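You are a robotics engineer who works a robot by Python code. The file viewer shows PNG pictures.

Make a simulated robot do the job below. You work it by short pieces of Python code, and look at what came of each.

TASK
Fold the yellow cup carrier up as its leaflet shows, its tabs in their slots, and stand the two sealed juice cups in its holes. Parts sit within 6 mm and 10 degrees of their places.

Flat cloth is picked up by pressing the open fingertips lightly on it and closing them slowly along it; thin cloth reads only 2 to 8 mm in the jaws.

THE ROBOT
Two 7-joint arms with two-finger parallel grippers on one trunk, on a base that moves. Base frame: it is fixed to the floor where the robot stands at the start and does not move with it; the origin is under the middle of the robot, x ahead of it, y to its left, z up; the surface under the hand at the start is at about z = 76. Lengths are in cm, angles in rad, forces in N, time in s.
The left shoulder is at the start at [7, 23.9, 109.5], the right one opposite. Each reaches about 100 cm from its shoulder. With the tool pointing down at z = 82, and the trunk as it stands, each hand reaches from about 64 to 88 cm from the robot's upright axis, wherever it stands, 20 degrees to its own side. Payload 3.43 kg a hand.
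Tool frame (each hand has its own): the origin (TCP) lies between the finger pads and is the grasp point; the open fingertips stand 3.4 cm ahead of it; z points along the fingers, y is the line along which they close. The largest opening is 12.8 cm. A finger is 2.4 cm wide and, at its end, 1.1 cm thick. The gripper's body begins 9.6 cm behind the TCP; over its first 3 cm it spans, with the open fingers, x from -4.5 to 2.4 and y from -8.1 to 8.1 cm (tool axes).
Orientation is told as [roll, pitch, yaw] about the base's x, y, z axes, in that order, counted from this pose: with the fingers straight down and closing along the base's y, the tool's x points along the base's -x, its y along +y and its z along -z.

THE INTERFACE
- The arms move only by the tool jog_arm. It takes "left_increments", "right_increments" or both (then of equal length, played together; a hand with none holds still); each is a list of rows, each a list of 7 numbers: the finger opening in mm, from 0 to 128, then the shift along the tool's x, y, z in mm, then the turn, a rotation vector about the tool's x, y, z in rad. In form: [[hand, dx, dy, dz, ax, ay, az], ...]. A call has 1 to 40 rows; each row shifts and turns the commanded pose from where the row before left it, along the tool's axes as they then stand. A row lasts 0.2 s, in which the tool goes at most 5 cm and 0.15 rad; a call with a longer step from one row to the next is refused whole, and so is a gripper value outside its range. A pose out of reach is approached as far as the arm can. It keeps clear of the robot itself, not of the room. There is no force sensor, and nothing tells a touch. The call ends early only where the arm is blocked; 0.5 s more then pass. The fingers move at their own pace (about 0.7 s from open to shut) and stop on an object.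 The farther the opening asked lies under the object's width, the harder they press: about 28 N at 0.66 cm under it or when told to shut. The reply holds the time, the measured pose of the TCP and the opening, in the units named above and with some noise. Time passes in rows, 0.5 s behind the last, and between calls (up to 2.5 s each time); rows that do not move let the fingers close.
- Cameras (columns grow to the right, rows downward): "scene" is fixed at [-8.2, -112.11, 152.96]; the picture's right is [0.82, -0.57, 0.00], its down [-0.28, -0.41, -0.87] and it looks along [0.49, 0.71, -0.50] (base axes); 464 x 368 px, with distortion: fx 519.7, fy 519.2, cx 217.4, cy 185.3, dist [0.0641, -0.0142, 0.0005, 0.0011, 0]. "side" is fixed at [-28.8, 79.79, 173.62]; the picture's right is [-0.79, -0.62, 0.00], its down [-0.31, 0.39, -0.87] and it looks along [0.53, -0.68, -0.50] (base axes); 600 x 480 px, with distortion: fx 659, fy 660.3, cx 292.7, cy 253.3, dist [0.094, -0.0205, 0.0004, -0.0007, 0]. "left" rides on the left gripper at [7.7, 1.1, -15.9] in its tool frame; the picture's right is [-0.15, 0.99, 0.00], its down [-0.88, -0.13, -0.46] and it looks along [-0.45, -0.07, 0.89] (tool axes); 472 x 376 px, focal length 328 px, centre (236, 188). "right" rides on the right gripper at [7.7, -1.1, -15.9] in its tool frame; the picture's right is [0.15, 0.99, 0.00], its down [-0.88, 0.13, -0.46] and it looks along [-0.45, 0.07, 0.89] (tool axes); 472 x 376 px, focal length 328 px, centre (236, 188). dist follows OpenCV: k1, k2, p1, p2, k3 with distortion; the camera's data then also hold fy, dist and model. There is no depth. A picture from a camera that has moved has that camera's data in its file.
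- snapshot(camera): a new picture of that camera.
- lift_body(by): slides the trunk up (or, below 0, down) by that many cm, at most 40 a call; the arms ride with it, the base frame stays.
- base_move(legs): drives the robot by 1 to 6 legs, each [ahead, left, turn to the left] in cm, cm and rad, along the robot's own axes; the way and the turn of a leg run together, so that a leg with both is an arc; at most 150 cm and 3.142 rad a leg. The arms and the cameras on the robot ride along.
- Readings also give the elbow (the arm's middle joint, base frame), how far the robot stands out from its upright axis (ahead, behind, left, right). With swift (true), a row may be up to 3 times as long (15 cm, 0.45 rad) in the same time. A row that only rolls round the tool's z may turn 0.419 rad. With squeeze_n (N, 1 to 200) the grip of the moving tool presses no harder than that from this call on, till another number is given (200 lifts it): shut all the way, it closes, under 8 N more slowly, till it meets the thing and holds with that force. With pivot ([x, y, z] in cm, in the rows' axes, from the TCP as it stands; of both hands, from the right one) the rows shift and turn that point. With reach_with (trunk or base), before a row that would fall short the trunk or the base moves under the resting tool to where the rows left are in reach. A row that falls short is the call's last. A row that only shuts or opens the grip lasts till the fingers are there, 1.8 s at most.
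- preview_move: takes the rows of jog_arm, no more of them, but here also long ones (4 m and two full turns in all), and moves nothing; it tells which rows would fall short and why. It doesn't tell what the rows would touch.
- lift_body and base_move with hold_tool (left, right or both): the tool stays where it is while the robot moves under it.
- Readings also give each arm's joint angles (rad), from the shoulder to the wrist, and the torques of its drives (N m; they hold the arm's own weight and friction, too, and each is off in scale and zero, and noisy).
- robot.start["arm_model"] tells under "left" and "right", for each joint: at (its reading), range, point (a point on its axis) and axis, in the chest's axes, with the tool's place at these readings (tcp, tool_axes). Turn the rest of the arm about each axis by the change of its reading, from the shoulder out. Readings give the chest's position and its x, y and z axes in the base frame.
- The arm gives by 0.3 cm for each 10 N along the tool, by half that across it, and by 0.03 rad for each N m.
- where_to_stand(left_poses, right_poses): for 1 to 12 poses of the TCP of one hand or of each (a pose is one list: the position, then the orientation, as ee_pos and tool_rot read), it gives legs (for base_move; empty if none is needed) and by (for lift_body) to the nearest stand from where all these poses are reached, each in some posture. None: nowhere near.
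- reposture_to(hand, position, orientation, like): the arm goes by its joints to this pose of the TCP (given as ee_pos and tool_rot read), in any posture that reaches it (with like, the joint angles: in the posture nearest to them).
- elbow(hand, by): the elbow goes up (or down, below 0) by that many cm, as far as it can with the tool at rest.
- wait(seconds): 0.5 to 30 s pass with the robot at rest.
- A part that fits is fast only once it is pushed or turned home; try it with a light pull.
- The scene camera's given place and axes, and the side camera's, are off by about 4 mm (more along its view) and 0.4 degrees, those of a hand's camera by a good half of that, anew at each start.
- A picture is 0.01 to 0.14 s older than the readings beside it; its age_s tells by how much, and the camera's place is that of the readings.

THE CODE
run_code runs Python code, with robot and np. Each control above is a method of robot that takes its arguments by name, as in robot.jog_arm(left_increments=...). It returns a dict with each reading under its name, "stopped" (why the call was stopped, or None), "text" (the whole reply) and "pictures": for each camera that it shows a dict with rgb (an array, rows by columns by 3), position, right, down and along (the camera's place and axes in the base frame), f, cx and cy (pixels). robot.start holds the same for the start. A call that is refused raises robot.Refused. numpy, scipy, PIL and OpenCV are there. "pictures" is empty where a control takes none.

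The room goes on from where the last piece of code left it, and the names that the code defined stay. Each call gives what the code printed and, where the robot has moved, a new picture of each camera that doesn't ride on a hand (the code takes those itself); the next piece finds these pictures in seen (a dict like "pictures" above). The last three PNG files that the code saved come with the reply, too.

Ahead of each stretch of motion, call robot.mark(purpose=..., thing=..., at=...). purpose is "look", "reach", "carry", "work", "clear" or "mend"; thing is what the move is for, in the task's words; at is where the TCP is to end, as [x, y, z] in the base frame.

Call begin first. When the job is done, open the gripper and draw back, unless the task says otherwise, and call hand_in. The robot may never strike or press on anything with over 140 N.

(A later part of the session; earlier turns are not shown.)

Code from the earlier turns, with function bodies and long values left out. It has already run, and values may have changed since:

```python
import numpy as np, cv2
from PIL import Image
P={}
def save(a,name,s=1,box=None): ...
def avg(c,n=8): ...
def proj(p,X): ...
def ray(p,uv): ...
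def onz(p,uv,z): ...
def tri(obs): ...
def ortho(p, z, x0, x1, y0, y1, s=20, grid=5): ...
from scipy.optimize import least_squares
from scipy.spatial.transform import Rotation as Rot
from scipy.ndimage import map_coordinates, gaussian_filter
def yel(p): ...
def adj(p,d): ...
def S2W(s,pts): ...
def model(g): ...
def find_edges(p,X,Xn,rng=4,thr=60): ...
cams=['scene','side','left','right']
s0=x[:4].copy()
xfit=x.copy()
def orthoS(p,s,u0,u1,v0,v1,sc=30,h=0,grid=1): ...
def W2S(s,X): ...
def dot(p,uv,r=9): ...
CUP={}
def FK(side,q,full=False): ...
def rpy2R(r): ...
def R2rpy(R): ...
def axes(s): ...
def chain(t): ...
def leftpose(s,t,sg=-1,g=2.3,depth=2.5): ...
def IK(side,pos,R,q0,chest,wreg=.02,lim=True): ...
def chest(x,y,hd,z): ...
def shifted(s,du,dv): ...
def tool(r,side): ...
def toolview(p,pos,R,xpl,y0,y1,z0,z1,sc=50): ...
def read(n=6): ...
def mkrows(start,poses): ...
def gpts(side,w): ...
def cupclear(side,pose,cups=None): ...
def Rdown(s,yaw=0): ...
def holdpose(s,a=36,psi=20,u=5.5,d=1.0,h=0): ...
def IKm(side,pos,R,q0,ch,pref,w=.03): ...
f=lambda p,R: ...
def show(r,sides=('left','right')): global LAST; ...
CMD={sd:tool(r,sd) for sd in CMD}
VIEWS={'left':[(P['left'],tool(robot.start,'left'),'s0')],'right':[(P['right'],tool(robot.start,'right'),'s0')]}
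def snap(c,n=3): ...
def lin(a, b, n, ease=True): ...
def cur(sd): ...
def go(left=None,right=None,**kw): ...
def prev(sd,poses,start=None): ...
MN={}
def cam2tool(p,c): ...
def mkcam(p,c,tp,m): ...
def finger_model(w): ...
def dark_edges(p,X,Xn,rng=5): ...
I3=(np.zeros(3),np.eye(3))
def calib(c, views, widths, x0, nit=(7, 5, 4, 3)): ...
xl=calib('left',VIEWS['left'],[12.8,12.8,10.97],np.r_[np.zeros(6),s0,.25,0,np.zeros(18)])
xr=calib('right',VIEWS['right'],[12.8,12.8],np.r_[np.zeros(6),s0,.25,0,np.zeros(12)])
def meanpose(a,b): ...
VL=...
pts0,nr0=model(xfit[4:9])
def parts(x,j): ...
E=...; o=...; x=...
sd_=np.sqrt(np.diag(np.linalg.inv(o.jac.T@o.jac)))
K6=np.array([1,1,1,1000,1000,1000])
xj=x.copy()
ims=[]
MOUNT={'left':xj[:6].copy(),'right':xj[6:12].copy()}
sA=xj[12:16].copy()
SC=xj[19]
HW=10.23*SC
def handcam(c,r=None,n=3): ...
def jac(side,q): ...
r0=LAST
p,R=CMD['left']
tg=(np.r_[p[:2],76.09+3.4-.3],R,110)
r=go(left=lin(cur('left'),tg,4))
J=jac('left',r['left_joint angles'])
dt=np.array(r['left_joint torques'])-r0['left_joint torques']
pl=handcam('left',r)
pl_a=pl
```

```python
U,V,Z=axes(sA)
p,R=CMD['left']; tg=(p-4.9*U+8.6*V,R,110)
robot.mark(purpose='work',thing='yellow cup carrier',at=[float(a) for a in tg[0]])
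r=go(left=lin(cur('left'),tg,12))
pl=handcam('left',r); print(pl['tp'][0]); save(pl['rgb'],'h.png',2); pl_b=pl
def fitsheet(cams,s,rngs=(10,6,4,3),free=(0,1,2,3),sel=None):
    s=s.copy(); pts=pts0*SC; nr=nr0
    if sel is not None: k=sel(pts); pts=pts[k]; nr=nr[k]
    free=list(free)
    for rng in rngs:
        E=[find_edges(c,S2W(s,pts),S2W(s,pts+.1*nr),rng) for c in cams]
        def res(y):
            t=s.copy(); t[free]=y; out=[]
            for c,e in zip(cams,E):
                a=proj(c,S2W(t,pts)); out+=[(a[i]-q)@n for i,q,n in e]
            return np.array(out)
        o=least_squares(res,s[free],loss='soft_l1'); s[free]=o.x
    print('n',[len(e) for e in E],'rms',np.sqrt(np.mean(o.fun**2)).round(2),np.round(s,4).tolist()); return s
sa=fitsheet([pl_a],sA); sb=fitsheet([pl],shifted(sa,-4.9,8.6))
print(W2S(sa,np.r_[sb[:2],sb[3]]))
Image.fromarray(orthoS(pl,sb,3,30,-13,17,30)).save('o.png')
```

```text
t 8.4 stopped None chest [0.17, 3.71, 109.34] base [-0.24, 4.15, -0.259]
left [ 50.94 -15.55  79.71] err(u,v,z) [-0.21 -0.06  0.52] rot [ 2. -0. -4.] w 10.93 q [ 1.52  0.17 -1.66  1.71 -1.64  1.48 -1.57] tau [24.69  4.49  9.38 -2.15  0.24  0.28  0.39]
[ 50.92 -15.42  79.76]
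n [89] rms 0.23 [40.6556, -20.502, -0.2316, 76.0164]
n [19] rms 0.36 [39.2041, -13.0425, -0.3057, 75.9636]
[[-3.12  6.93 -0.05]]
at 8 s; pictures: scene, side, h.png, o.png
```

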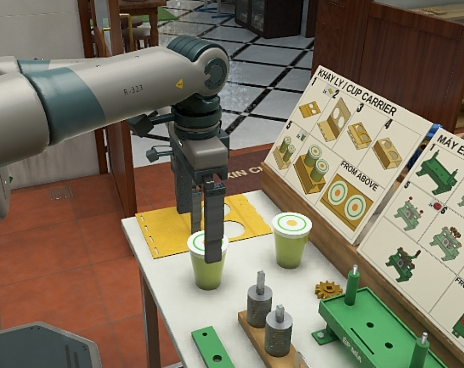

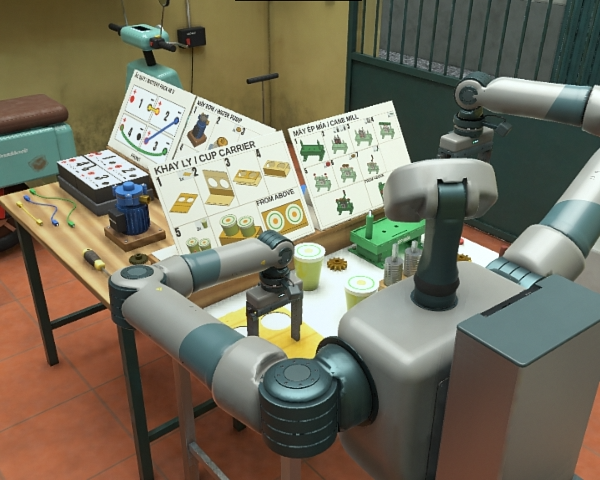

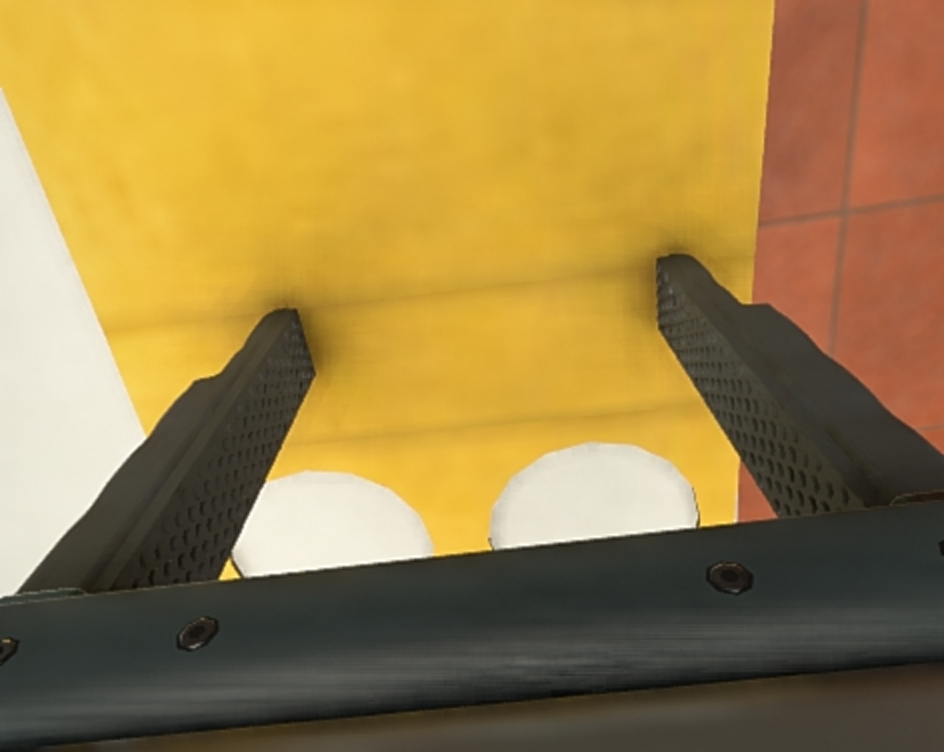

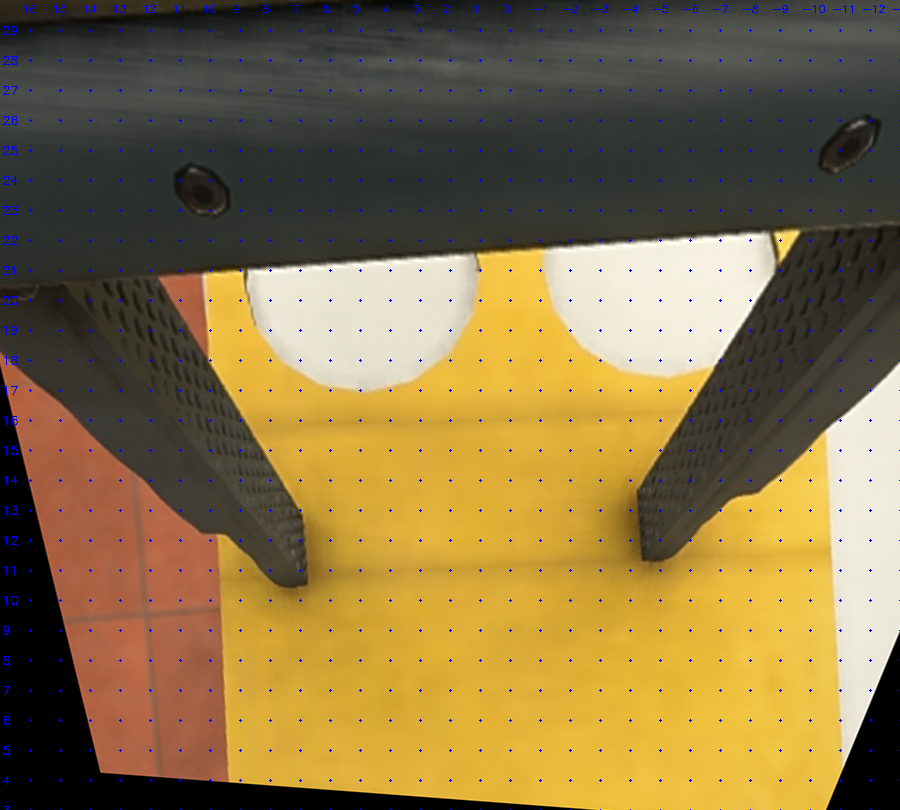

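```python
g=shifted(sb,-.5,-.3); g[2]=-.255
sb=fitsheet([pl_b],g,(14,10,6,4,3))
print('shift',W2S(sa,np.r_[sb[:2],sb[3]]),'corners',W2S(sa,S2W(sb,[[0,HW],[0,-HW],[28.7,HW]])))
def fixcam(c,n=3): return adj(snap(c,n),xfit[9+6*cams.index(c):15+6*cams.index(c)])
ps=fixcam('scene'); pd_=fixcam('side')
Image.fromarray(np.hstack([orthoS(c,s0,-9,36,-8,22,22) for c in [ps,pd_]])).save('o.png')
Image.fromarray(orthoS(pl_b,sb,3,30,-13,17,30)).save('o2.png')
```

```text
n [60] rms 0.24 [38.6024, -14.0235, -0.2552, 76.0243]
shift [[-3.49  5.83  0.01]] corners [[-3.25 15.99  0.01]
 [-3.73 -4.32  0.01]
 [25.45 15.31  0.01]]
at 8 s; pictures: o.png, o2.png
```

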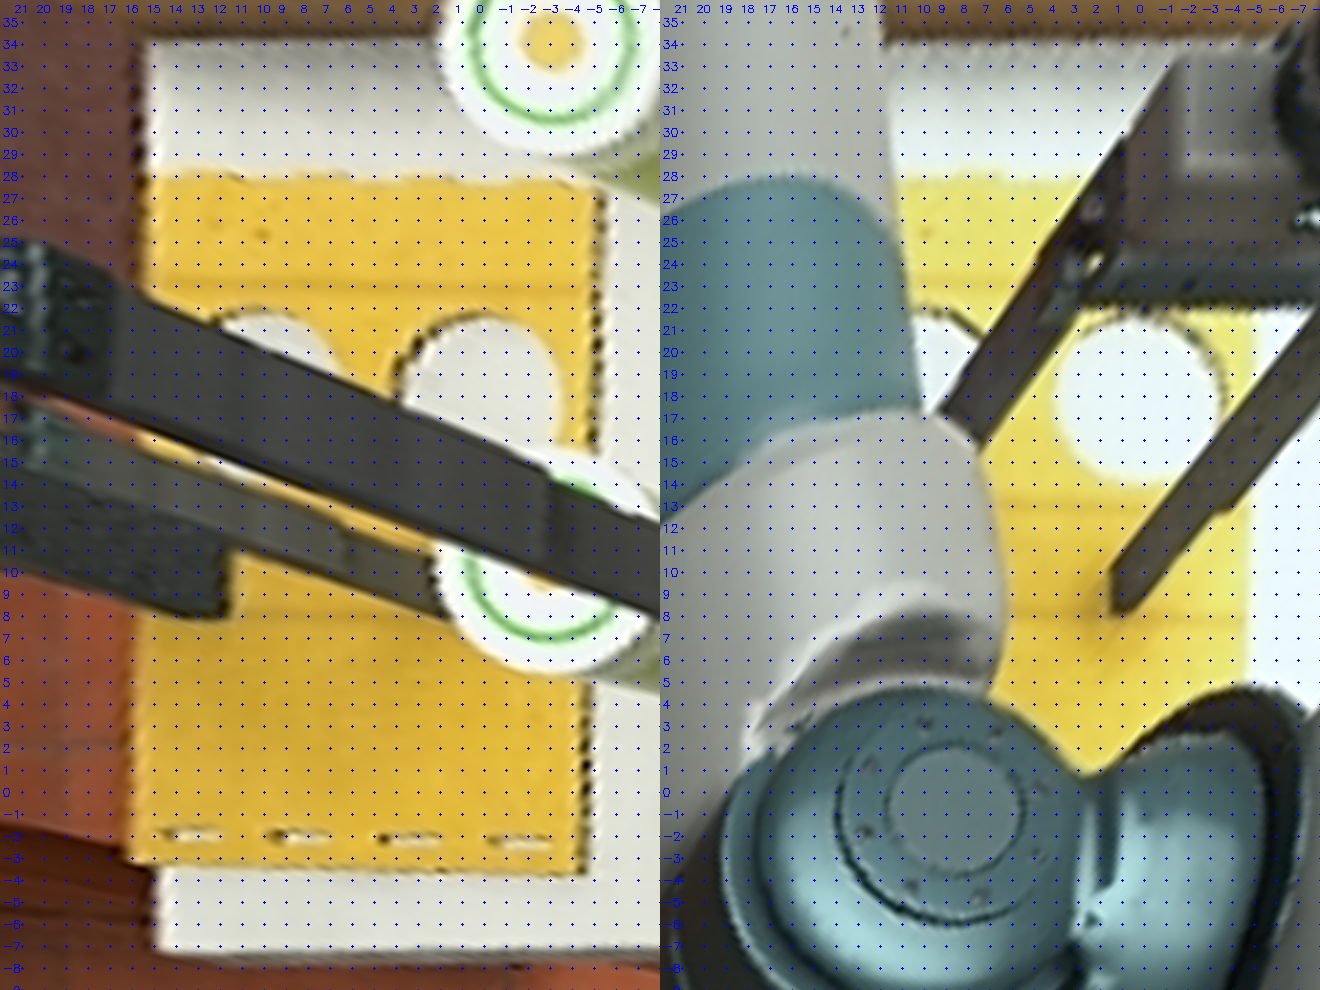

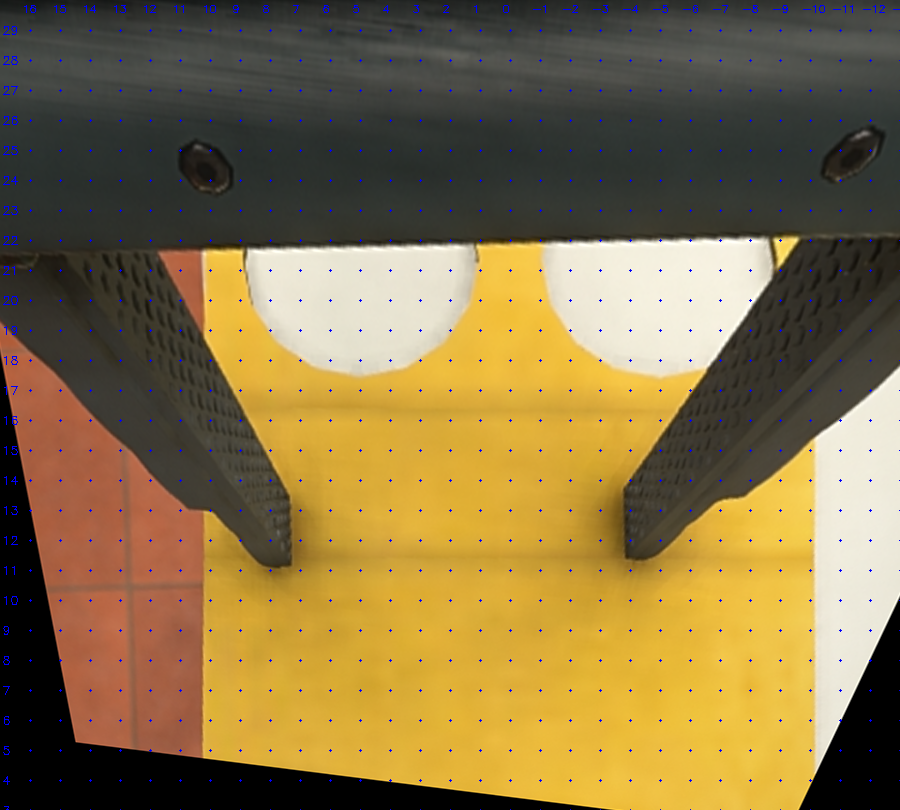

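```python
p,R=CMD['left']; tg=(p-1.7*U+4.1*V,Rot.from_euler('z',.04).as_matrix()@R,110)
robot.mark(purpose='work',thing='yellow cup carrier',at=[float(a) for a in tg[0]])
r=go(left=lin(cur('left'),tg,9))
pl=handcam('left',r); print(pl['tp'][0]); save(pl['rgb'],'h.png',2); pl_c=pl
g=shifted(sb,-1.2,2.4); g[2]+=.028
sc_=fitsheet([pl],g,(18,14,10,6,4,3))
print('shift',W2S(sa,np.r_[sc_[:2],sc_[3]]),'corners',W2S(sa,S2W(sc_,[[0,HW],[0,-HW],[28.7,HW]])))
Image.fromarray(orthoS(fixcam('scene'),s0,-9,36,-8,22,22)).save('o.png')
```

```text
t 10.8 stopped None chest [0.17, 3.71, 109.3] base [-0.24, 4.15, -0.259]
left [ 50.13 -11.04  79.7 ] err(u,v,z) [-0.34  0.04  0.51] rot [ 0. -3. -5.] w 10.92 q [ 1.53  0.27 -1.68  1.84 -1.65  1.47 -1.49] tau [23.46  4.94  7.94 -2.87  0.24  0.38  0.36]
[ 50.14 -10.95  79.74]
n [46] rms 0.23 [37.8223, -11.1164, -0.2347, 76.0074]
shift [[-4.91  8.48 -0.01]] corners [[-4.88 18.64 -0.01]
 [-4.94 -1.68 -0.01]
 [23.82 18.56 -0.01]]
at 11 s; pictures: scene, side, h.png, o.png
```

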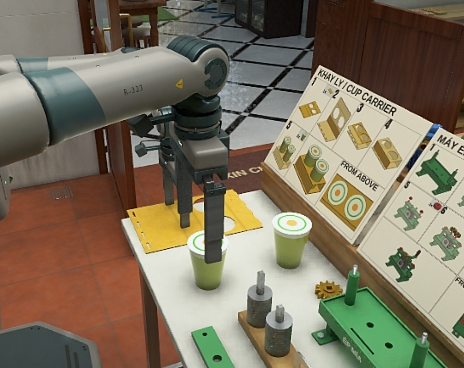

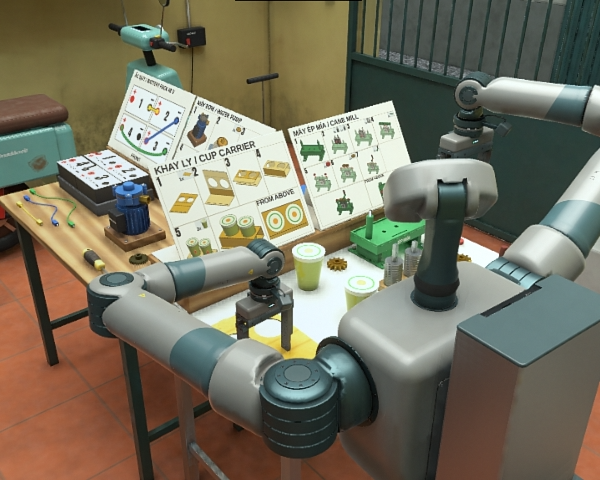

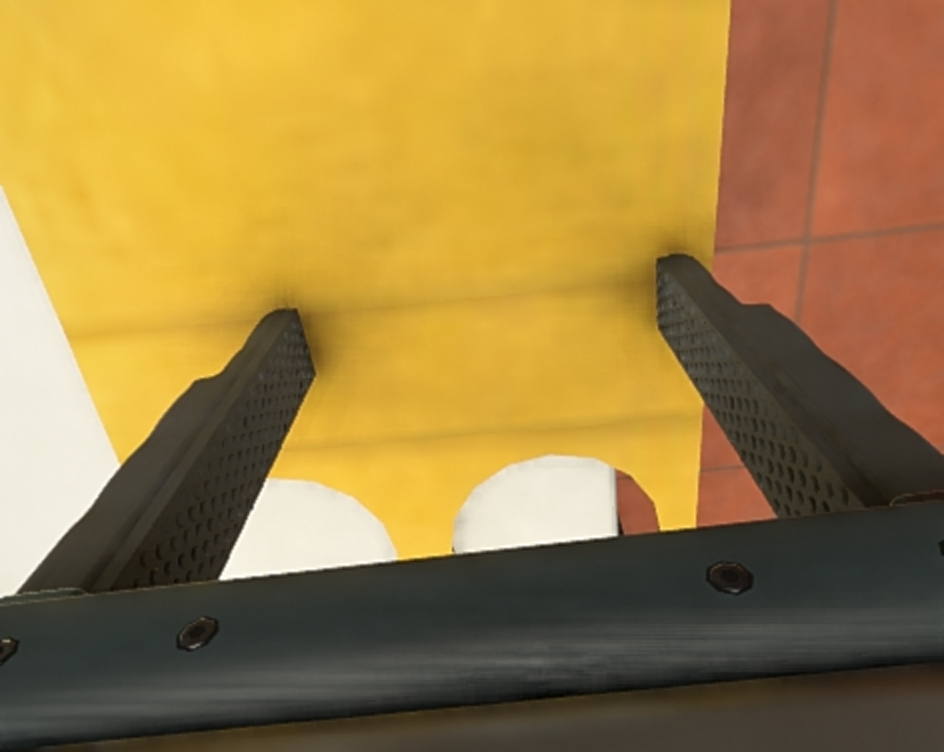

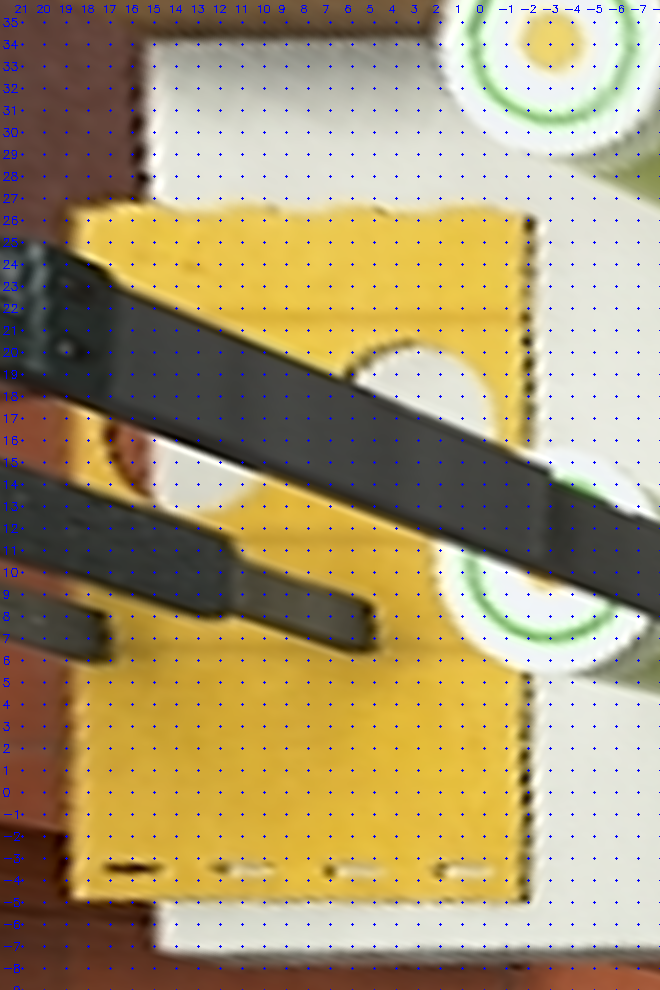

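```python
sB=sc_.copy(); sB[3]=76.12
def leftpose(s,t,g=2.25,depth=2.4):
    U,V,Z=axes(s); h1,h2,h3,d,a=chain(t); p=h3+g*d
    pos=S2W(s,[p[0],HW-depth+3.4,p[1]])[0]
    x=-(d[0]*U+d[1]*Z); z=-V
    return pos,np.c_[x,np.cross(z,x),z]
CH=(np.array(LAST['chest position']),np.array(LAST['chest axes']).T)
qn=np.array(LAST['left_joint angles']); print(CH[0]+CH[1]@FK('left',qn)[0])
keys=[(0,0,0),(30,10,5),(60,15,5),(90,20,5),(90,45,10),(90,70,15),(90,70,50),(90,75,90),(90,90,90)]
for pref in [[.6,.3,-.5],[.8,.5,-.8],[1.0,.6,-1.2]]:
    q=np.array([.8,.5,-.9,1.1,-.5,1.1,2.8]); print(pref)
    for t in keys[::2]:
        p,R=leftpose(sB,t); q,e=IKm('left',p,R,q,CH,np.r_[pref,0,0,0,0]); print('  ',t,q,round(e,2),CH[0]+CH[1]@FK('left',q,True)[2][3])
p0,Rs=CMD['left']; pp,Rp=leftpose(sB,(0,0,0)); ppre=pp+9*V+5*Z
path=[(p0+6*Z,Rs,110)]
rv=Rot.from_matrix(Rp@Rs.T).as_rotvec()
for k in np.linspace(0,1,7)[1:]:
    path.append((p0+6*Z+(ppre-p0-6*Z)*k,Rot.from_rotvec(rv*k).as_matrix()@Rs@Rot.from_euler('z',2*np.pi*k).as_matrix(),40))
path+=[(*leftpose(sB,t),0) for t in keys]
print(prev('left',path))
print(Rot.from_matrix(FK('left',qn)[1].T@FK('left',qn+np.eye(7)[6]*.1)[1]).as_rotvec(), np.array(mkrows(CMD['left'],path))[:,4:])
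```

```text
[ 49.88 -10.78  79.96]
[0.6, 0.3, -0.5]
   (0, 0, 0) [ 0.68  0.32 -0.48  1.02 -1.04  1.34  3.13] 0.0 [43.03 29.72 79.11]
   (60, 15, 5) [ 0.53  0.5  -0.37  1.81 -1.14  1.11  2.32] 0.0 [38.93 38.53 77.86]
   (90, 45, 10) [ 0.21  0.64 -0.36  2.21 -1.2   0.93  1.23] 0.0 [29.2  46.48 75.69]
   (90, 70, 50) [ 0.1   0.68 -0.43  2.17 -1.14  0.87 -0.13] 0.0 [25.69 48.72 75.64]
   (90, 90, 90) [ 0.1   0.66 -0.48  2.04 -1.08  0.9  -1.33] 0.0 [25.35 47.91 74.97]
[0.8, 0.5, -0.8]
   (0, 0, 0) [ 0.77  0.44 -0.83  1.02 -0.71  1.19  3.01] 0.0 [45.38 33.2  82.43]
   (60, 15, 5) [ 0.7   0.73 -0.75  1.81 -0.82  0.83  2.1 ] 0.0 [42.38 45.17 85.26]
   (90, 45, 10) [ 0.5   0.94 -0.85  2.21 -0.82  0.55  0.88] 0.0 [35.86 53.41 86.34]
   (90, 70, 50) [ 0.41  0.94 -0.94  2.17 -0.71  0.53 -0.52] 0.0 [33.65 54.13 85.16]
   (90, 90, 90) [ 0.39  0.9  -0.97  2.04 -0.65  0.6  -1.7 ] 0.0 [33.25 52.8  83.34]
[1.0, 0.6, -1.2]
   (0, 0, 0) [ 0.93  0.52 -1.24  1.02 -0.31  1.09  2.81] 0.0 [48.23 35.18 87.08]
   (60, 15, 5) [ 0.96  0.85 -1.18  1.81 -0.41  0.67  1.76] 0.0 [45.47 48.05 93.05]
   (90, 45, 10) [ 0.83  1.04 -1.29  2.21 -0.34  0.41  0.42] 0.0 [39.94 54.61 93.37]
   (90, 70, 50) [ 0.74  1.02 -1.37  2.17 -0.22  0.42 -0.99] 0.0 [38.53 54.67 91.28]
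   (90, 90, 90) [ 0.7   0.97 -1.4   2.04 -0.17  0.5  -2.14] 0.0 [38.61 53.27 89.29]
left hand would fall short: row 3, 4, 5, 6, 8, 9, 10, 11, 12, 13, 14 (row 3: joint 7 at its end (1 is at the shoulder); short by 2.9 cm and 0.785 rad; another posture of the arm reaches the last pose; with reach_with the robot looks for a place from which the rows are in reach)
[-0.   0.  -0.1] [[ 0.    0.    0.  ]
 [ 0.24 -0.13  1.05]
 [ 0.01 -0.27  1.05]
 [-0.23 -0.14  1.05]
 [-0.24  0.13  1.05]
 [-0.01  0.27  1.05]
 [ 0.23  0.14  1.05]
 [-0.    0.    0.  ]
 [ 0.   -0.    0.79]
 [ 0.   -0.    0.61]
 [-0.    0.    0.61]
 [ 0.   -0.    0.52]
 [-0.    0.    0.52]
 [-0.    0.    0.61]
 [-0.   -0.    0.79]
 [ 0.   -0.    0.26]]
at 11 s; pictures: scene, side
```

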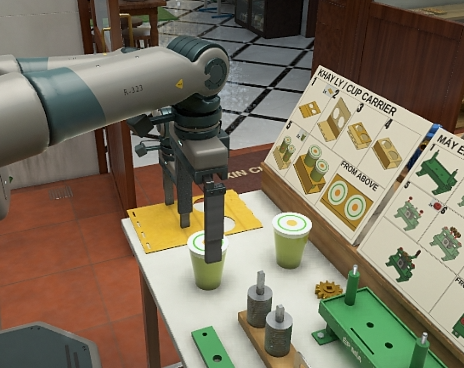

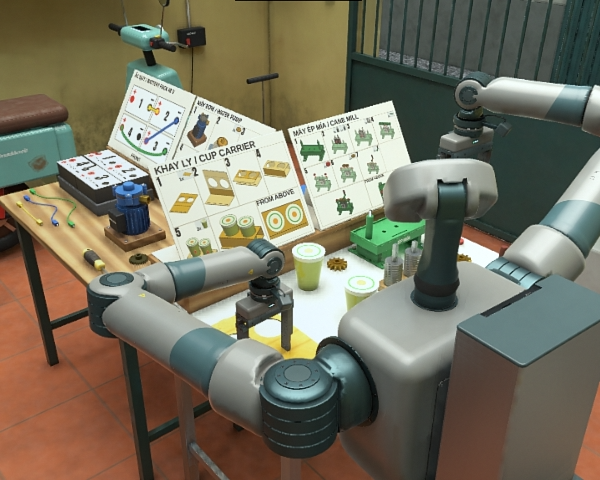

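```python
path=[(p0+6*Z,Rs,110)]
for k in np.linspace(0,1,7)[1:]:
    path.append((p0+6*Z+(ppre-p0-6*Z)*k,Rot.from_rotvec(rv*k).as_matrix()@Rs@Rot.from_euler('z',-2*np.pi*k).as_matrix(),40))
path+=[(*leftpose(sB,t),0) for t in keys+[(90,90,105)]]
print(prev('left',path))
qa,_=IKm('left',p0+6*Z,Rs,qn,CH,qn)
pref=np.r_[1.05,.55,-1.4,0,0,0,0]
qb,e=IKm('left',ppre,Rp,np.array([.9,.5,-1.2,1.1,-.3,1.1,2.8]),CH,pref); print(qa,qb,e)
for k in np.linspace(0,1,11):
    p,R=FK('left',qa+(qb-qa)*k); p=CH[0]+CH[1]@p; R=CH[1]@R
    X=W2S(s0,p+gpts('left',110)@R.T); over=X[:,1]<19.5
    print(round(k,1),W2S(s0,p)[0],'min h over table',X[over,2].min().round(1) if over.any() else None,'max u',X[:,0].max().round(1))
```

```text
every row is in reach
[ 1.6   0.26 -1.62  1.83 -1.56  1.52 -1.51] [ 1.05  0.69 -1.39  1.08 -0.14  1.17  2.79] 9.403287587690856e-06
0.0 [ 7.64 11.22  9.09] min h over table 5.7 max u 12.6
0.1 [ 6.93 11.87  7.78] min h over table 3.9 max u 18.0
0.2 [ 6.52 12.3   6.98] min h over table 1.9 max u 21.0
0.3 [ 6.63 12.65  6.6 ] min h over table 0.2 max u 24.4
0.4 [ 7.37 13.1   6.55] min h over table -0.5 max u 27.2
0.5 [ 8.84 13.83  6.66] min h over table -0.4 max u 29.4
0.6 [11.02 15.06  6.78] min h over table 1.4 max u 30.9
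0.7 [13.83 16.97  6.77] min h over table 4.5 max u 31.8
0.8 [17.11 19.75  6.49] min h over table 1.6 max u 31.9
0.9 [20.62 23.53  5.88] min h over table None max u 31.6
1.0 [24.1  28.38  4.89] min h over table None max u 29.2
at 11 s; pictures: scene, side
```

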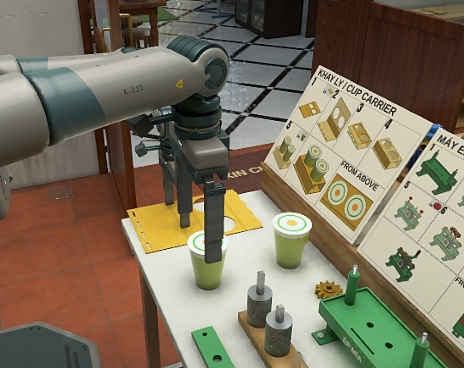

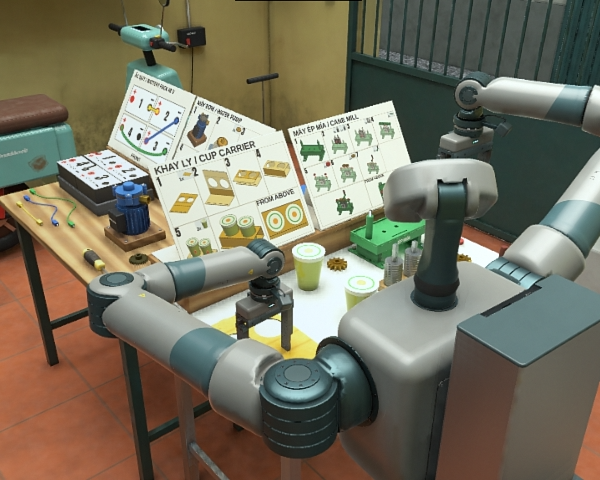

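```python
def bez(pts,t):
    pts=[np.array(p,float) for p in pts]
    while len(pts)>1: pts=[a+(b-a)*t for a,b in zip(pts[:-1],pts[1:])]
    return pts[0]
def curve(a,ctrl,b,n,rot=(0,1),wid=(0,1)):
    t=np.arange(1,n+1)/n; t=.6*(3*t**2-2*t**3)+.4*t
    rv=Rot.from_matrix(b[1]@a[1].T).as_rotvec(); f=lambda k,r: float(np.clip((k-r[0])/(r[1]-r[0]),0,1))
    return [(bez([a[0]]+list(ctrl)+[b[0]],k),Rot.from_rotvec(rv*f(k,rot)).as_matrix()@a[1],a[2]+(b[2]-a[2])*f(k,wid)) for k in t]
pm=S2W(s0,[14,19,13])[0]
qa,_=IKm('left',pm,Rs,qn,CH,qn)
ppre=pp+8*V+5*Z
qb,e=IKm('left',ppre,Rp,qb,CH,pref)
worst=99
for k in np.linspace(0,1,21):
    p,R=FK('left',qa+(qb-qa)*k); p=CH[0]+CH[1]@p; R=CH[1]@R
    X=W2S(s0,p+gpts('left',40)@R.T); over=X[:,1]<19.5
    if over.any(): worst=min(worst,X[over,2].min())
print('clearance over table',worst,qb)
assert worst>5
robot.mark(purpose='reach',thing='yellow cup carrier',at=[float(a) for a in ppre])
r=go(left=curve(cur('left'),[p0+6*Z],(pm,Rs,40),7,wid=(.25,1)))
r=robot.reposture_to(hand='left',position=[float(a) for a in ppre],orientation=[float(a) for a in R2rpy(Rp)],like=[float(a) for a in qb])
CMD['left']=(ppre.copy(),Rp.copy()); show(r,['left'])
pl=handcam('left',r); save(pl['rgb'],'h.png',2); pl_d=pl
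print(prev('left',[(*leftpose(sB,t),0) for t in keys+[(90,90,105)]]))
```

```text
clearance over table 3.3866998553274215 [ 1.05  0.69 -1.39  1.09 -0.14  1.15  2.79]
Traceback (most recent call last):
  File "code23", line 20, in <module>
    assert worst>5
           ^^^^^^^
AssertionError
at 11 s; pictures: none, as the robot has not moved
```

```python
pm=S2W(s0,[16,23,15])[0]
qa,_=IKm('left',pm,Rs,qn,CH,qn)
worst=99
for k in np.linspace(0,1,21):
    p,R=FK('left',qa+(qb-qa)*k); p=CH[0]+CH[1]@p; R=CH[1]@R
    X=W2S(s0,p+gpts('left',40)@R.T); over=X[:,1]<19.5
    if over.any(): worst=min(worst,X[over,2].min())
print('clearance over table',worst,qb)
assert worst>5
robot.mark(purpose='reach',thing='yellow cup carrier',at=[float(a) for a in ppre])
r=go(left=curve(cur('left'),[p0+7*Z],(pm,Rs,40),8,wid=(.25,1)))
r=robot.reposture_to(hand='left',position=[float(a) for a in ppre],orientation=[float(a) for a in R2rpy(Rp)],like=[float(a) for a in qb])
CMD['left']=(ppre.copy(),Rp.copy()); show(r,['left'])
pl=handcam('left',r); save(pl['rgb'],'h.png',2); pl_d=pl
print(prev('left',[(*leftpose(sB,t),0) for t in keys+[(90,90,105)]]))
```

```text
clearance over table 4.508947038178746 [ 1.05  0.69 -1.39  1.09 -0.14  1.15  2.79]
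Traceback (most recent call last):
  File "code24", line 10, in <module>
    assert worst>5
           ^^^^^^^
AssertionError
at 11 s; pictures: none, as the robot has not moved
```

```python
for pm_ in [[16,23,15],[18,26,14]]:
  pm=S2W(s0,pm_)[0]; qa,_=IKm('left',pm,Rs,qn,CH,qn)
  for k in np.linspace(0,1,11):
    p,R=FK('left',qa+(qb-qa)*k); p=CH[0]+CH[1]@p; R=CH[1]@R
    X=W2S(s0,p+gpts('left',40)@R.T); over=X[:,1]<19.5
    print(round(k,1),W2S(s0,p)[0],'min v',X[:,1].min().round(1),'min h over table',X[over,2].min().round(1) if over.any() else None,'max u',X[:,0].max().round(1))
```

```text
0.0 [16. 23. 15.] min v 14.8 min h over table 16.0 max u 20.9
0.1 [14.62 22.3  12.88] min v 15.4 min h over table 9.8 max u 25.3
0.2 [13.55 21.52 11.34] min v 15.0 min h over table 8.1 max u 27.0
0.3 [12.95 20.77 10.31] min v 17.0 min h over table 6.5 max u 29.0
0.4 [12.92 20.19  9.65] min v 16.2 min h over table 5.2 max u 30.9
0.5 [13.52 19.9   9.21] min v 15.2 min h over table 4.5 max u 32.0
0.6 [14.75 20.06  8.82] min v 15.5 min h over table 5.3 max u 32.9
0.7 [16.56 20.79  8.33] min v 16.2 min h over table 5.9 max u 32.6
0.8 [18.84 22.2   7.58] min v 18.1 min h over table 4.6 max u 32.3
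0.9 [21.41 24.38  6.46] min v 20.8 min h over table None max u 32.1
1.0 [24.1  27.38  4.89] min v 24.0 min h over table None max u 29.2
0.0 [18. 26. 14.] min v 17.8 min h over table 23.6 max u 22.9
0.1 [16.46 25.01 11.84] min v 18.1 min h over table 21.4 max u 27.0
0.2 [15.23 23.95 10.28] min v 17.6 min h over table 27.1 max u 28.5
0.3 [14.44 22.93  9.24] min v 19.4 min h over table 26.7 max u 29.9
0.4 [14.2  22.09  8.61] min v 18.0 min h over table 7.6 max u 31.8
0.5 [14.57 21.55  8.24] min v 16.8 min h over table 7.3 max u 32.6
0.6 [15.57 21.43  7.96] min v 16.8 min h over table 6.6 max u 33.4
0.7 [17.14 21.87  7.63] min v 17.3 min h over table 5.6 max u 32.6
0.8 [19.19 22.96  7.08] min v 18.9 min h over table 6.2 max u 32.5
0.9 [21.57 24.78  6.2 ] min v 21.2 min h over table None max u 32.2
1.0 [24.1  27.38  4.89] min v 24.0 min h over table None max u 29.2
at 11 s; pictures: none, as the robot has not moved
```

```python
robot.mark(purpose='reach',thing='yellow cup carrier',at=[float(a) for a in ppre])
r=go(left=curve(cur('left'),[p0+7*Z],(pm,Rs,40),8,wid=(.25,1)))
r=robot.reposture_to(hand='left',position=[float(a) for a in ppre],orientation=[float(a) for a in R2rpy(Rp)],like=[float(a) for a in qb])
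CMD['left']=(ppre.copy(),Rp.copy()); show(r,['left'])
pl=handcam('left',r); save(pl['rgb'],'h.png',2); pl_d=pl
print(prev('left',[(*leftpose(sB,t),0) for t in keys+[(90,90,105)]]))
```

```text
t 13.0 stopped None chest [0.2, 3.64, 109.41] base [-0.24, 4.15, -0.259]
left [63.84  1.11 90.31] err(u,v,z) [-0.09  0.2   0.21] rot [-0.  5. -1.] w 3.97 q [ 1.67  0.54 -1.59  1.69 -1.48  1.59 -1.92] tau [28.82  3.32 13.82 -2.35 -0.12 -0.08  0.49]
t 19.9 stopped None chest [0.35, 3.9, 109.5] base [-0.24, 4.15, -0.259]
left [70.14  0.83 81.01] err(u,v,z) [ 0.01 -0.03  0.03] rot [1. 5. 4.] w 3.97 q [ 1.06  0.7  -1.42  1.11 -0.12  1.14  2.78] tau [27.15  9.41 12.33 -0.44  0.65  0.15  0.41]
every row is in reach
at 20 s; pictures: scene, side, h.png
```

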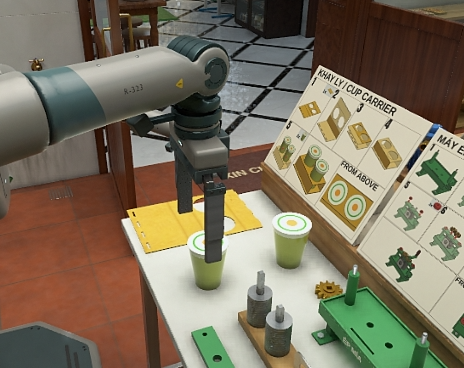

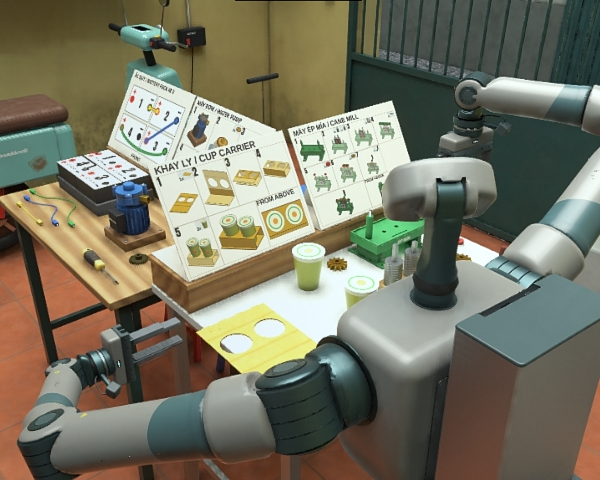

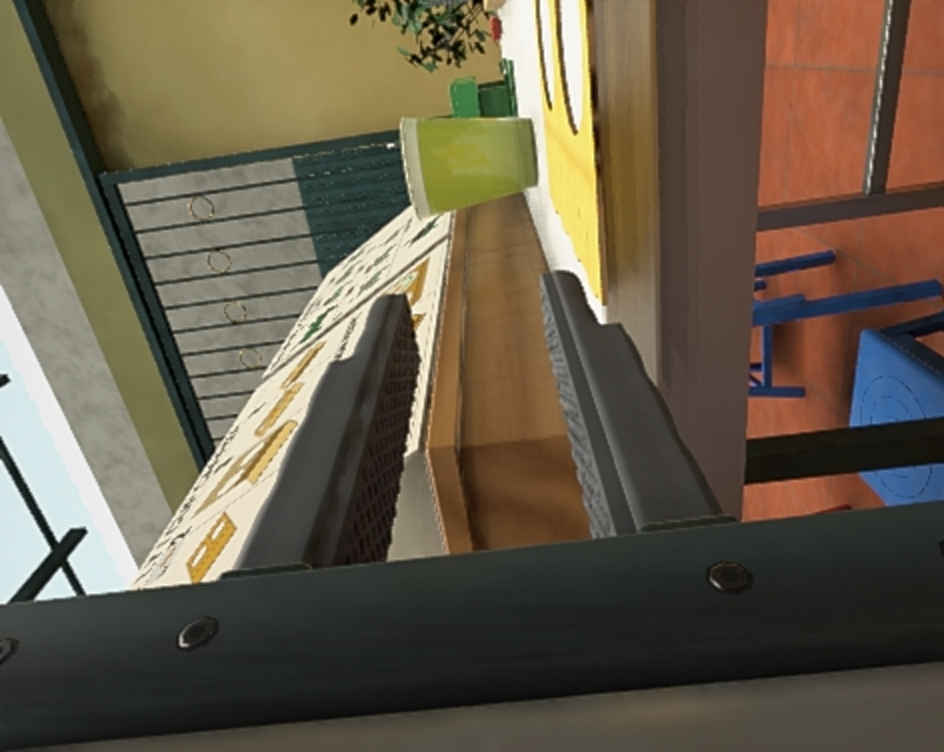

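```python
CUPS=[c+np.array([.25,-.15,0]) for c in CUP.values()]
def holdpose(s,a=37,psi=22,u=5.8,d=1.1,h=0):
    U,V,Z=axes(s)
    R=Rot.from_rotvec(Z*-np.radians(psi)).as_matrix()@Rot.from_rotvec(U*np.radians(90-a)).as_matrix()@Rdown(s)
    c=S2W(s,[u,-HW+d,h])[0]
    return c-R@np.array([0,-1.08,3.4]),R
for psi in [20,25,30]:
    p,R=holdpose(sB,psi=psi,u=5.5); X=W2S(sB,p+gpts('right',0)@R.T); ins=X[:,1]>-HW-.3
    print(psi,cupclear('right',(p,R,0),CUPS),'max h inside',X[ins,2].max().round(2),'u range',X[ins,0].min().round(1),X[ins,0].max().round(1))
ph,Rh=holdpose(sB,psi=25,u=5.5)
CH=(np.array(LAST['chest position']),np.array(LAST['chest axes']).T); qr=np.array(LAST['right_joint angles'])
for pref in [[.9,1.0,-1.3],[1.2,1.1,-1.5]]:
  pref=np.r_[pref,0,0,0,0]
  qh,e=IKm('right',ph,Rh,np.array([.96,.99,-1.4,2.36,.97,-.64,1.72]),CH,pref); print('hold',qh,e,CH[0]+CH[1]@FK('right',qh,True)[2][3])
  phh=ph+9*Z
  qh2,e=IKm('right',phh,Rh,qh,CH,pref); print('pre',qh2,e)
  for k in np.linspace(0,1,9):
    p,R,j=FK('right',qr+(qh2-qr)*k,True); p=CH[0]+CH[1]@p; R=CH[1]@R
    print('  ',round(k,2),p,cupclear('right',(p,R,128),CUPS),CH[0]+CH[1]@j[3])
```

```text
20 [ 1.18 20.24  0.27] max h inside 4.83 u range 3.7 7.1
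25 [ 2.28 20.89  0.27] max h inside 4.83 u range 3.6 7.1
30 [ 3.35 21.5   0.27] max h inside 4.83 u range 3.5 7.2
hold [ 0.87  1.19 -1.31  2.36  1.11 -0.54  1.57] 8.405072779348991e-06 [  5.05 -61.88  98.1 ]
pre [ 1.01  1.22 -1.18  2.46  1.31 -0.69  1.62] 7.257455919202699e-06
   0.0 [ 27.64 -55.76 109.15] [21.95 33.13 29.91] [ -6.1  -57.44 130.81]
   0.12 [ 27.34 -57.22 104.01] [18.63 30.24 24.27] [ -8.58 -59.11 126.49]
   0.25 [ 28.14 -56.89  98.84] [14.8  26.85 18.42] [ -9.88 -60.52 121.83]
   0.38 [ 30.01 -54.72  94.13] [ 9.88 22.9  12.96] [ -9.95 -61.66 117.1 ]
   0.5 [ 32.65 -50.77  90.34] [ 4.32 18.76  8.42] [ -8.8  -62.51 112.59]
   0.62 [ 35.57 -45.24  87.8 ] [ 0.98 15.57  5.18] [ -6.53 -63.06 108.55]
   0.75 [ 38.15 -38.42  86.67] [ 1.13 15.3   3.46] [ -3.27 -63.27 105.23]
   0.88 [ 39.73 -30.76  86.84] [ 1.61 18.92  3.21] [  0.77 -63.13 102.8 ]
   1.0 [ 39.78 -22.82  88.03] [ 2.65 22.26  4.16] [  5.35 -62.62 101.4 ]
hold [ 1.1   1.2  -1.59  2.36  1.04 -0.45  1.67] 8.993060617755585e-06 [  6.52 -62.42 101.13]
pre [ 1.24  1.24 -1.46  2.46  1.28 -0.6   1.66] 4.864443395282665e-06
   0.0 [ 27.64 -55.76 109.15] [21.95 33.13 29.91] [ -6.1  -57.44 130.81]
   0.12 [ 27.11 -57.63 103.96] [18.9  30.42 24.19] [ -9.06 -58.98 126.51]
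   0.25 [ 27.87 -57.5   98.64] [15.14 27.07 18.15] [-10.61 -60.33 121.79]
   0.38 [ 29.91 -55.32  93.81] [10.18 22.95 12.52] [-10.7  -61.47 117.05]
   0.5 [ 32.84 -51.2   90.01] [ 4.39 18.45  7.94] [ -9.37 -62.37 112.65]
   0.62 [ 36.04 -45.38  87.6 ] [ 0.98 14.93  4.84] [ -6.77 -63.02 108.95]
   0.75 [ 38.72 -38.3   86.66] [ 1.31 14.74  3.35] [ -3.15 -63.37 106.24]
   0.88 [ 40.14 -30.55  86.95] [ 1.46 18.74  3.27] [  1.2  -63.39 104.73]
   1.0 [ 39.78 -22.82  88.03] [ 2.65 22.26  4.16] [  5.93 -63.05 104.54]
at 20 s; pictures: none, as the robot has not moved
```

```python
def topclear(p,R):
    pts=np.array([[x,y,z] for x in [-1.2,1.2] for z,y in [(z,1.1) for z in np.arange(3.4,-1,-.1)]+[(z,1.65) for z in np.arange(-1,-6,-.1)]])
    X=W2S(sB,p+pts@R.T); return np.hypot(np.clip(-HW-X[:,1],0,None),np.clip(4.57-X[:,2],0,None)).min().round(2)
for a,psi,d in [(35,24,1.0),(33,24,1.0),(33,24,.9),(35,24,.8)]:
    p,R=holdpose(sB,a,psi,5.3,d); X=W2S(sB,p+gpts('right',0)@R.T)
    print(a,psi,d,'top',topclear(p,R),'cup',cupclear('right',(p,R,0),CUPS),'body h',X[48*2:,2].min().round(2))
ph,Rh=holdpose(sB,34,24,5.3,.95)
pref=np.r_[1.1,1.1,-1.4,0,0,0,0]
pw,Rw=holdpose(sB,58,24,5.3,.95,h=17)
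qw,e=IKm('right',pw,Rw,qh,CH,pref); print(qw,e)
for k in np.linspace(0,1,9):
    p,R,j=FK('right',qr+(qw-qr)*k,True); p=CH[0]+CH[1]@p; R=CH[1]@R
    print('  ',round(k,2),p,cupclear('right',(p,R,128),CUPS),CH[0]+CH[1]@j[3])
path=curve((pw,Rw,128),[],(ph+1.5*Z,Rh,0),9,wid=(0,.5),rot=(0,.9)); q=qw
for pz in path:
    q,e=IKm('right',pz[0],pz[1],q,CH,pref); print(cupclear('right',pz,CUPS),q,round(e,2))
```

```text
35 24 1.0 top 0.37 cup [ 2.2  20.95  0.27] body h 1.71
33 24 1.0 top 0.52 cup [ 2.2  20.98  0.27] body h 1.19
33 24 0.9 top 0.62 cup [ 2.16 20.96  0.27] body h 1.19
35 24 0.8 top 0.57 cup [ 2.11 20.89  0.27] body h 1.71
[ 1.44  0.99 -1.15  2.41  1.62 -1.29  1.82] 1.950397385854983e-05
   0.0 [ 27.64 -55.76 109.15] [21.95 33.13 29.91] [ -6.1  -57.44 130.81]
   0.12 [ 26.11 -56.5  105.14] [19.8  31.69 25.18] [ -9.36 -59.38 125.38]
   0.25 [ 26.5  -55.28 100.98] [16.32 28.83 20.26] [-10.46 -61.   119.52]
   0.38 [ 28.58 -52.25  97.45] [11.88 24.89 16.07] [ -9.35 -62.27 113.89]
   0.5 [ 31.74 -47.66  95.11] [ 7.96 20.83 13.23] [ -6.22 -63.12 109.15]
   0.62 [ 35.16 -41.85  94.17] [ 7.14 18.3  11.87] [ -1.45 -63.46 105.85]
   0.75 [ 38.05 -35.26  94.44] [ 1.99 18.89 11.86] [  4.42 -63.19 104.38]
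   0.88 [ 39.84 -28.45  95.44] [ 2.97 21.53 12.74] [ 10.76 -62.21 104.93]
   1.0 [ 40.29 -22.01  96.57] [ 8.17 24.19 13.89] [ 16.91 -60.42 107.47]
[ 8.35 24.09 13.16] [ 1.41  1.02 -1.17  2.42  1.58 -1.23  1.8 ] 0.0
[ 8.3  24.03 12.15] [ 1.36  1.06 -1.19  2.44  1.53 -1.15  1.78] 0.0
[ 7.57 23.5  11.03] [ 1.31  1.1  -1.23  2.45  1.46 -1.04  1.74] 0.0
[ 4.78 22.68  9.97] [ 1.24  1.15 -1.28  2.46  1.39 -0.91  1.7 ] 0.0
[ 2.6  22.06  8.39] [ 1.17  1.19 -1.33  2.45  1.31 -0.78  1.66] 0.0
[ 2.19 21.62  6.26] [ 1.11  1.22 -1.38  2.43  1.25 -0.64  1.61] 0.0
[ 2.22 21.36  4.37] [ 1.06  1.23 -1.43  2.4   1.21 -0.52  1.57] 0.0
[ 2.21 21.2   2.82] [ 1.02  1.24 -1.46  2.38  1.18 -0.44  1.53] 0.0
[ 2.19 21.09  1.77] [ 1.01  1.23 -1.47  2.36  1.17 -0.42  1.53] 0.0
at 20 s; pictures: none, as the robot has not moved
```

```python
HA=dict(a=35,psi=24,u=5.3,d=.9)
ph,Rh=holdpose(sB,**HA)
pw,Rw=holdpose(sB,58,24,5.3,.9,h=20)
qw,e=IKm('right',pw,Rw,qh,CH,pref); print(qw,e)
cl=[]
for k in np.linspace(0,1,25):
    p,R=FK('right',qr+(qw-qr)*k); cl.append(cupclear('right',(CH[0]+CH[1]@p,CH[1]@R,128),CUPS))
print(np.min(cl,0)); assert np.min(cl)>3.5
robot.mark(purpose='reach',thing='yellow cup carrier',at=[float(a) for a in ph])
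r=robot.reposture_to(hand='right',position=[float(a) for a in pw],orientation=[float(a) for a in R2rpy(Rw)],like=[float(a) for a in qw])
CMD['right']=(pw.copy(),Rw.copy()); show(r)
pr=handcam('right',r); save(pr['rgb'],'h.png',2); pr_a=pr
sR=fitsheet([pr],sB); print(W2S(sB,np.r_[sR[:2],sR[3]]))
pathR=curve(cur('right'),[],(ph+1.5*Z,Rh,0),10,wid=(0,.5),rot=(0,.9))
print(prev('right',pathR+[(ph-.6*Z,Rh,0)]), np.min([cupclear('right',p,CUPS) for p in pathR],0))
```

```text
[ 1.49  0.98 -1.12  2.38  1.69 -1.32  1.82] 2.191390355094081e-05
[ 3.72 19.31 13.83]
t 25.2 stopped None chest [0.4, 3.95, 109.48] base [-0.24, 4.15, -0.259]
left [70.07  0.95 80.96] err(u,v,z) [-0.09  0.07 -0.03] rot [1. 4. 4.] w 3.97 q [ 1.05  0.7  -1.39  1.12 -0.14  1.14  2.79] tau [27.58 10.73 12.59  0.19  0.74  0.16  0.3 ]
right [ 40.29 -22.12  99.52] err(u,v,z) [ 0.02 -0.06 -0.06] rot [ 3. -4. -1.] w 12.78 q [ 1.48  0.97 -1.09  2.4   1.68 -1.34  1.84] tau [18.49  2.08  7.06  0.76 -0.1   0.72 -0.03]
n [157] rms 0.11 [37.8998, -11.0303, -0.237, 76.1108]
[[ 0.06  0.1  -0.01]]
every row is in reach [ 2.16 21.06  1.77]
at 25 s; pictures: scene, side, h.png
```

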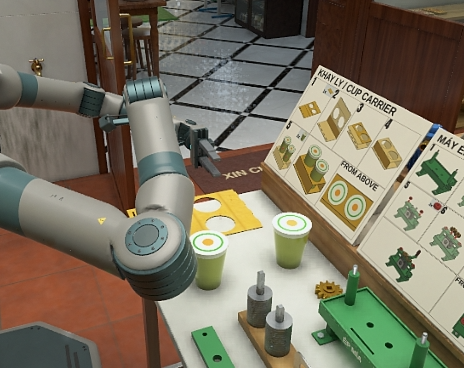

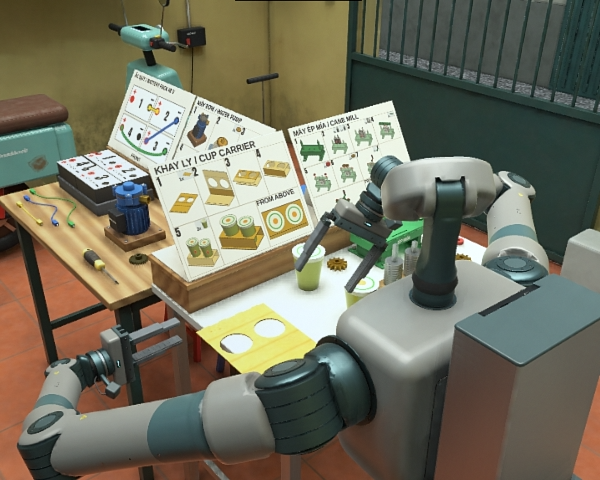

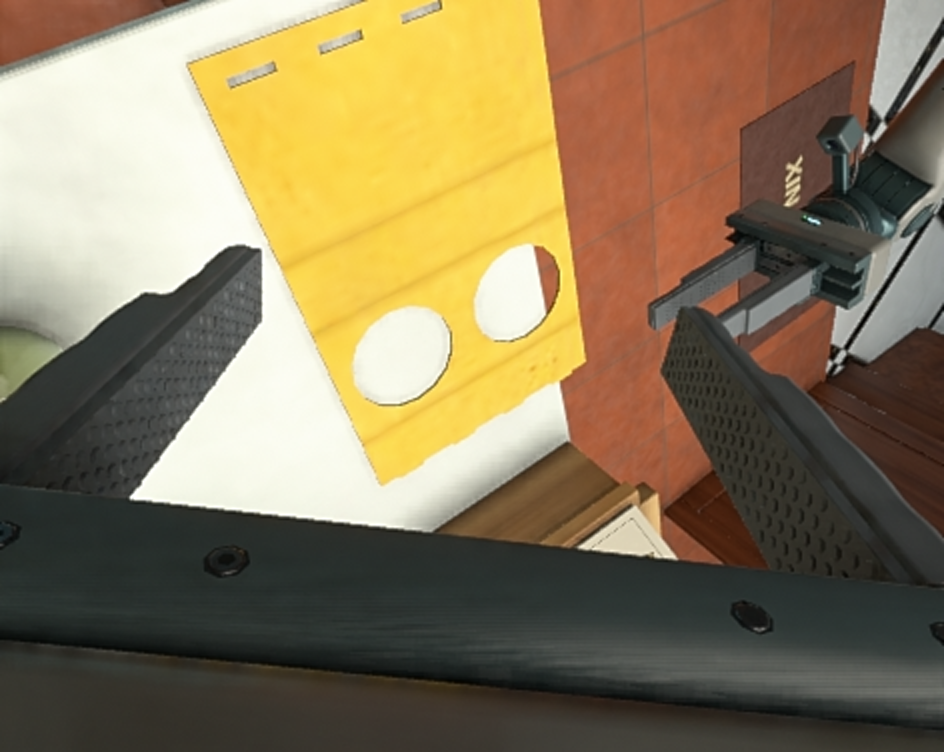

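```python
sB=(sB+sR)/2; U,V,Z=axes(sB)
ph,Rh=holdpose(sB,**HA); pp,Rp=leftpose(sB,(0,0,0)); pp=pp+.12*Z
pathR=curve(cur('right'),[],(ph+1.2*Z,Rh,0),12,wid=(0,.5),rot=(0,.9))
pathL=curve(cur('left'),[pp+7*V,pp+4*V],(pp,Rp,24),12,wid=(.6,1))
robot.mark(purpose='reach',thing='yellow cup carrier',at=[float(a) for a in ph])
r=go(left=pathL,right=pathR)
pr=handcam('right',r); pl=handcam('left',r); pr_b,pl_e=pr,pl
save(pr['rgb'],'h.png',3); save(pl['rgb'],'h2.png',3,(120,0,360,290))
sR=fitsheet([pr],sB); print(W2S(sB,np.r_[sR[:2],sR[3]]))
print('R contact corner',W2S(sR,pr['tp'][0]+pr['tp'][1]@np.array([0,-1.08,3.4])))
print('L tip',W2S(sR,pl['tp'][0]+pl['tp'][1]@np.array([0,0,3.4])))
```

```text
t 27.9 stopped None chest [0.32, 3.72, 109.24] base [-0.24, 4.15, -0.259]
left [68.53 -6.79 76.06] err(u,v,z) [ 0.15  0.17 -0.04] rot [-0. -1.  3.] w 2.43 q [ 1.    0.55 -1.4   1.04 -0.15  1.06  2.73] tau [28.42  8.69 11.24  1.48  0.66  0.15  0.34]
right [ 39.53 -23.08  80.26] err(u,v,z) [ 0.01 -0.05  0.11] rot [2. 2. 4.] w 0.0 q [ 0.83  1.21 -1.24  2.38  1.19 -0.53  1.5 ] tau [12.54 11.31  6.29  6.05 -0.02  1.2  -0.1 ]
n [47] rms 0.18 [37.859, -11.001, -0.2363, 76.2138]
[[-0.02  0.07  0.1 ]]
R contact corner [[ 5.27 -9.33  1.22]]
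L tip [[28.79  7.83 -0.09]]
at 28 s; pictures: scene, side, h.png, h2.png
```

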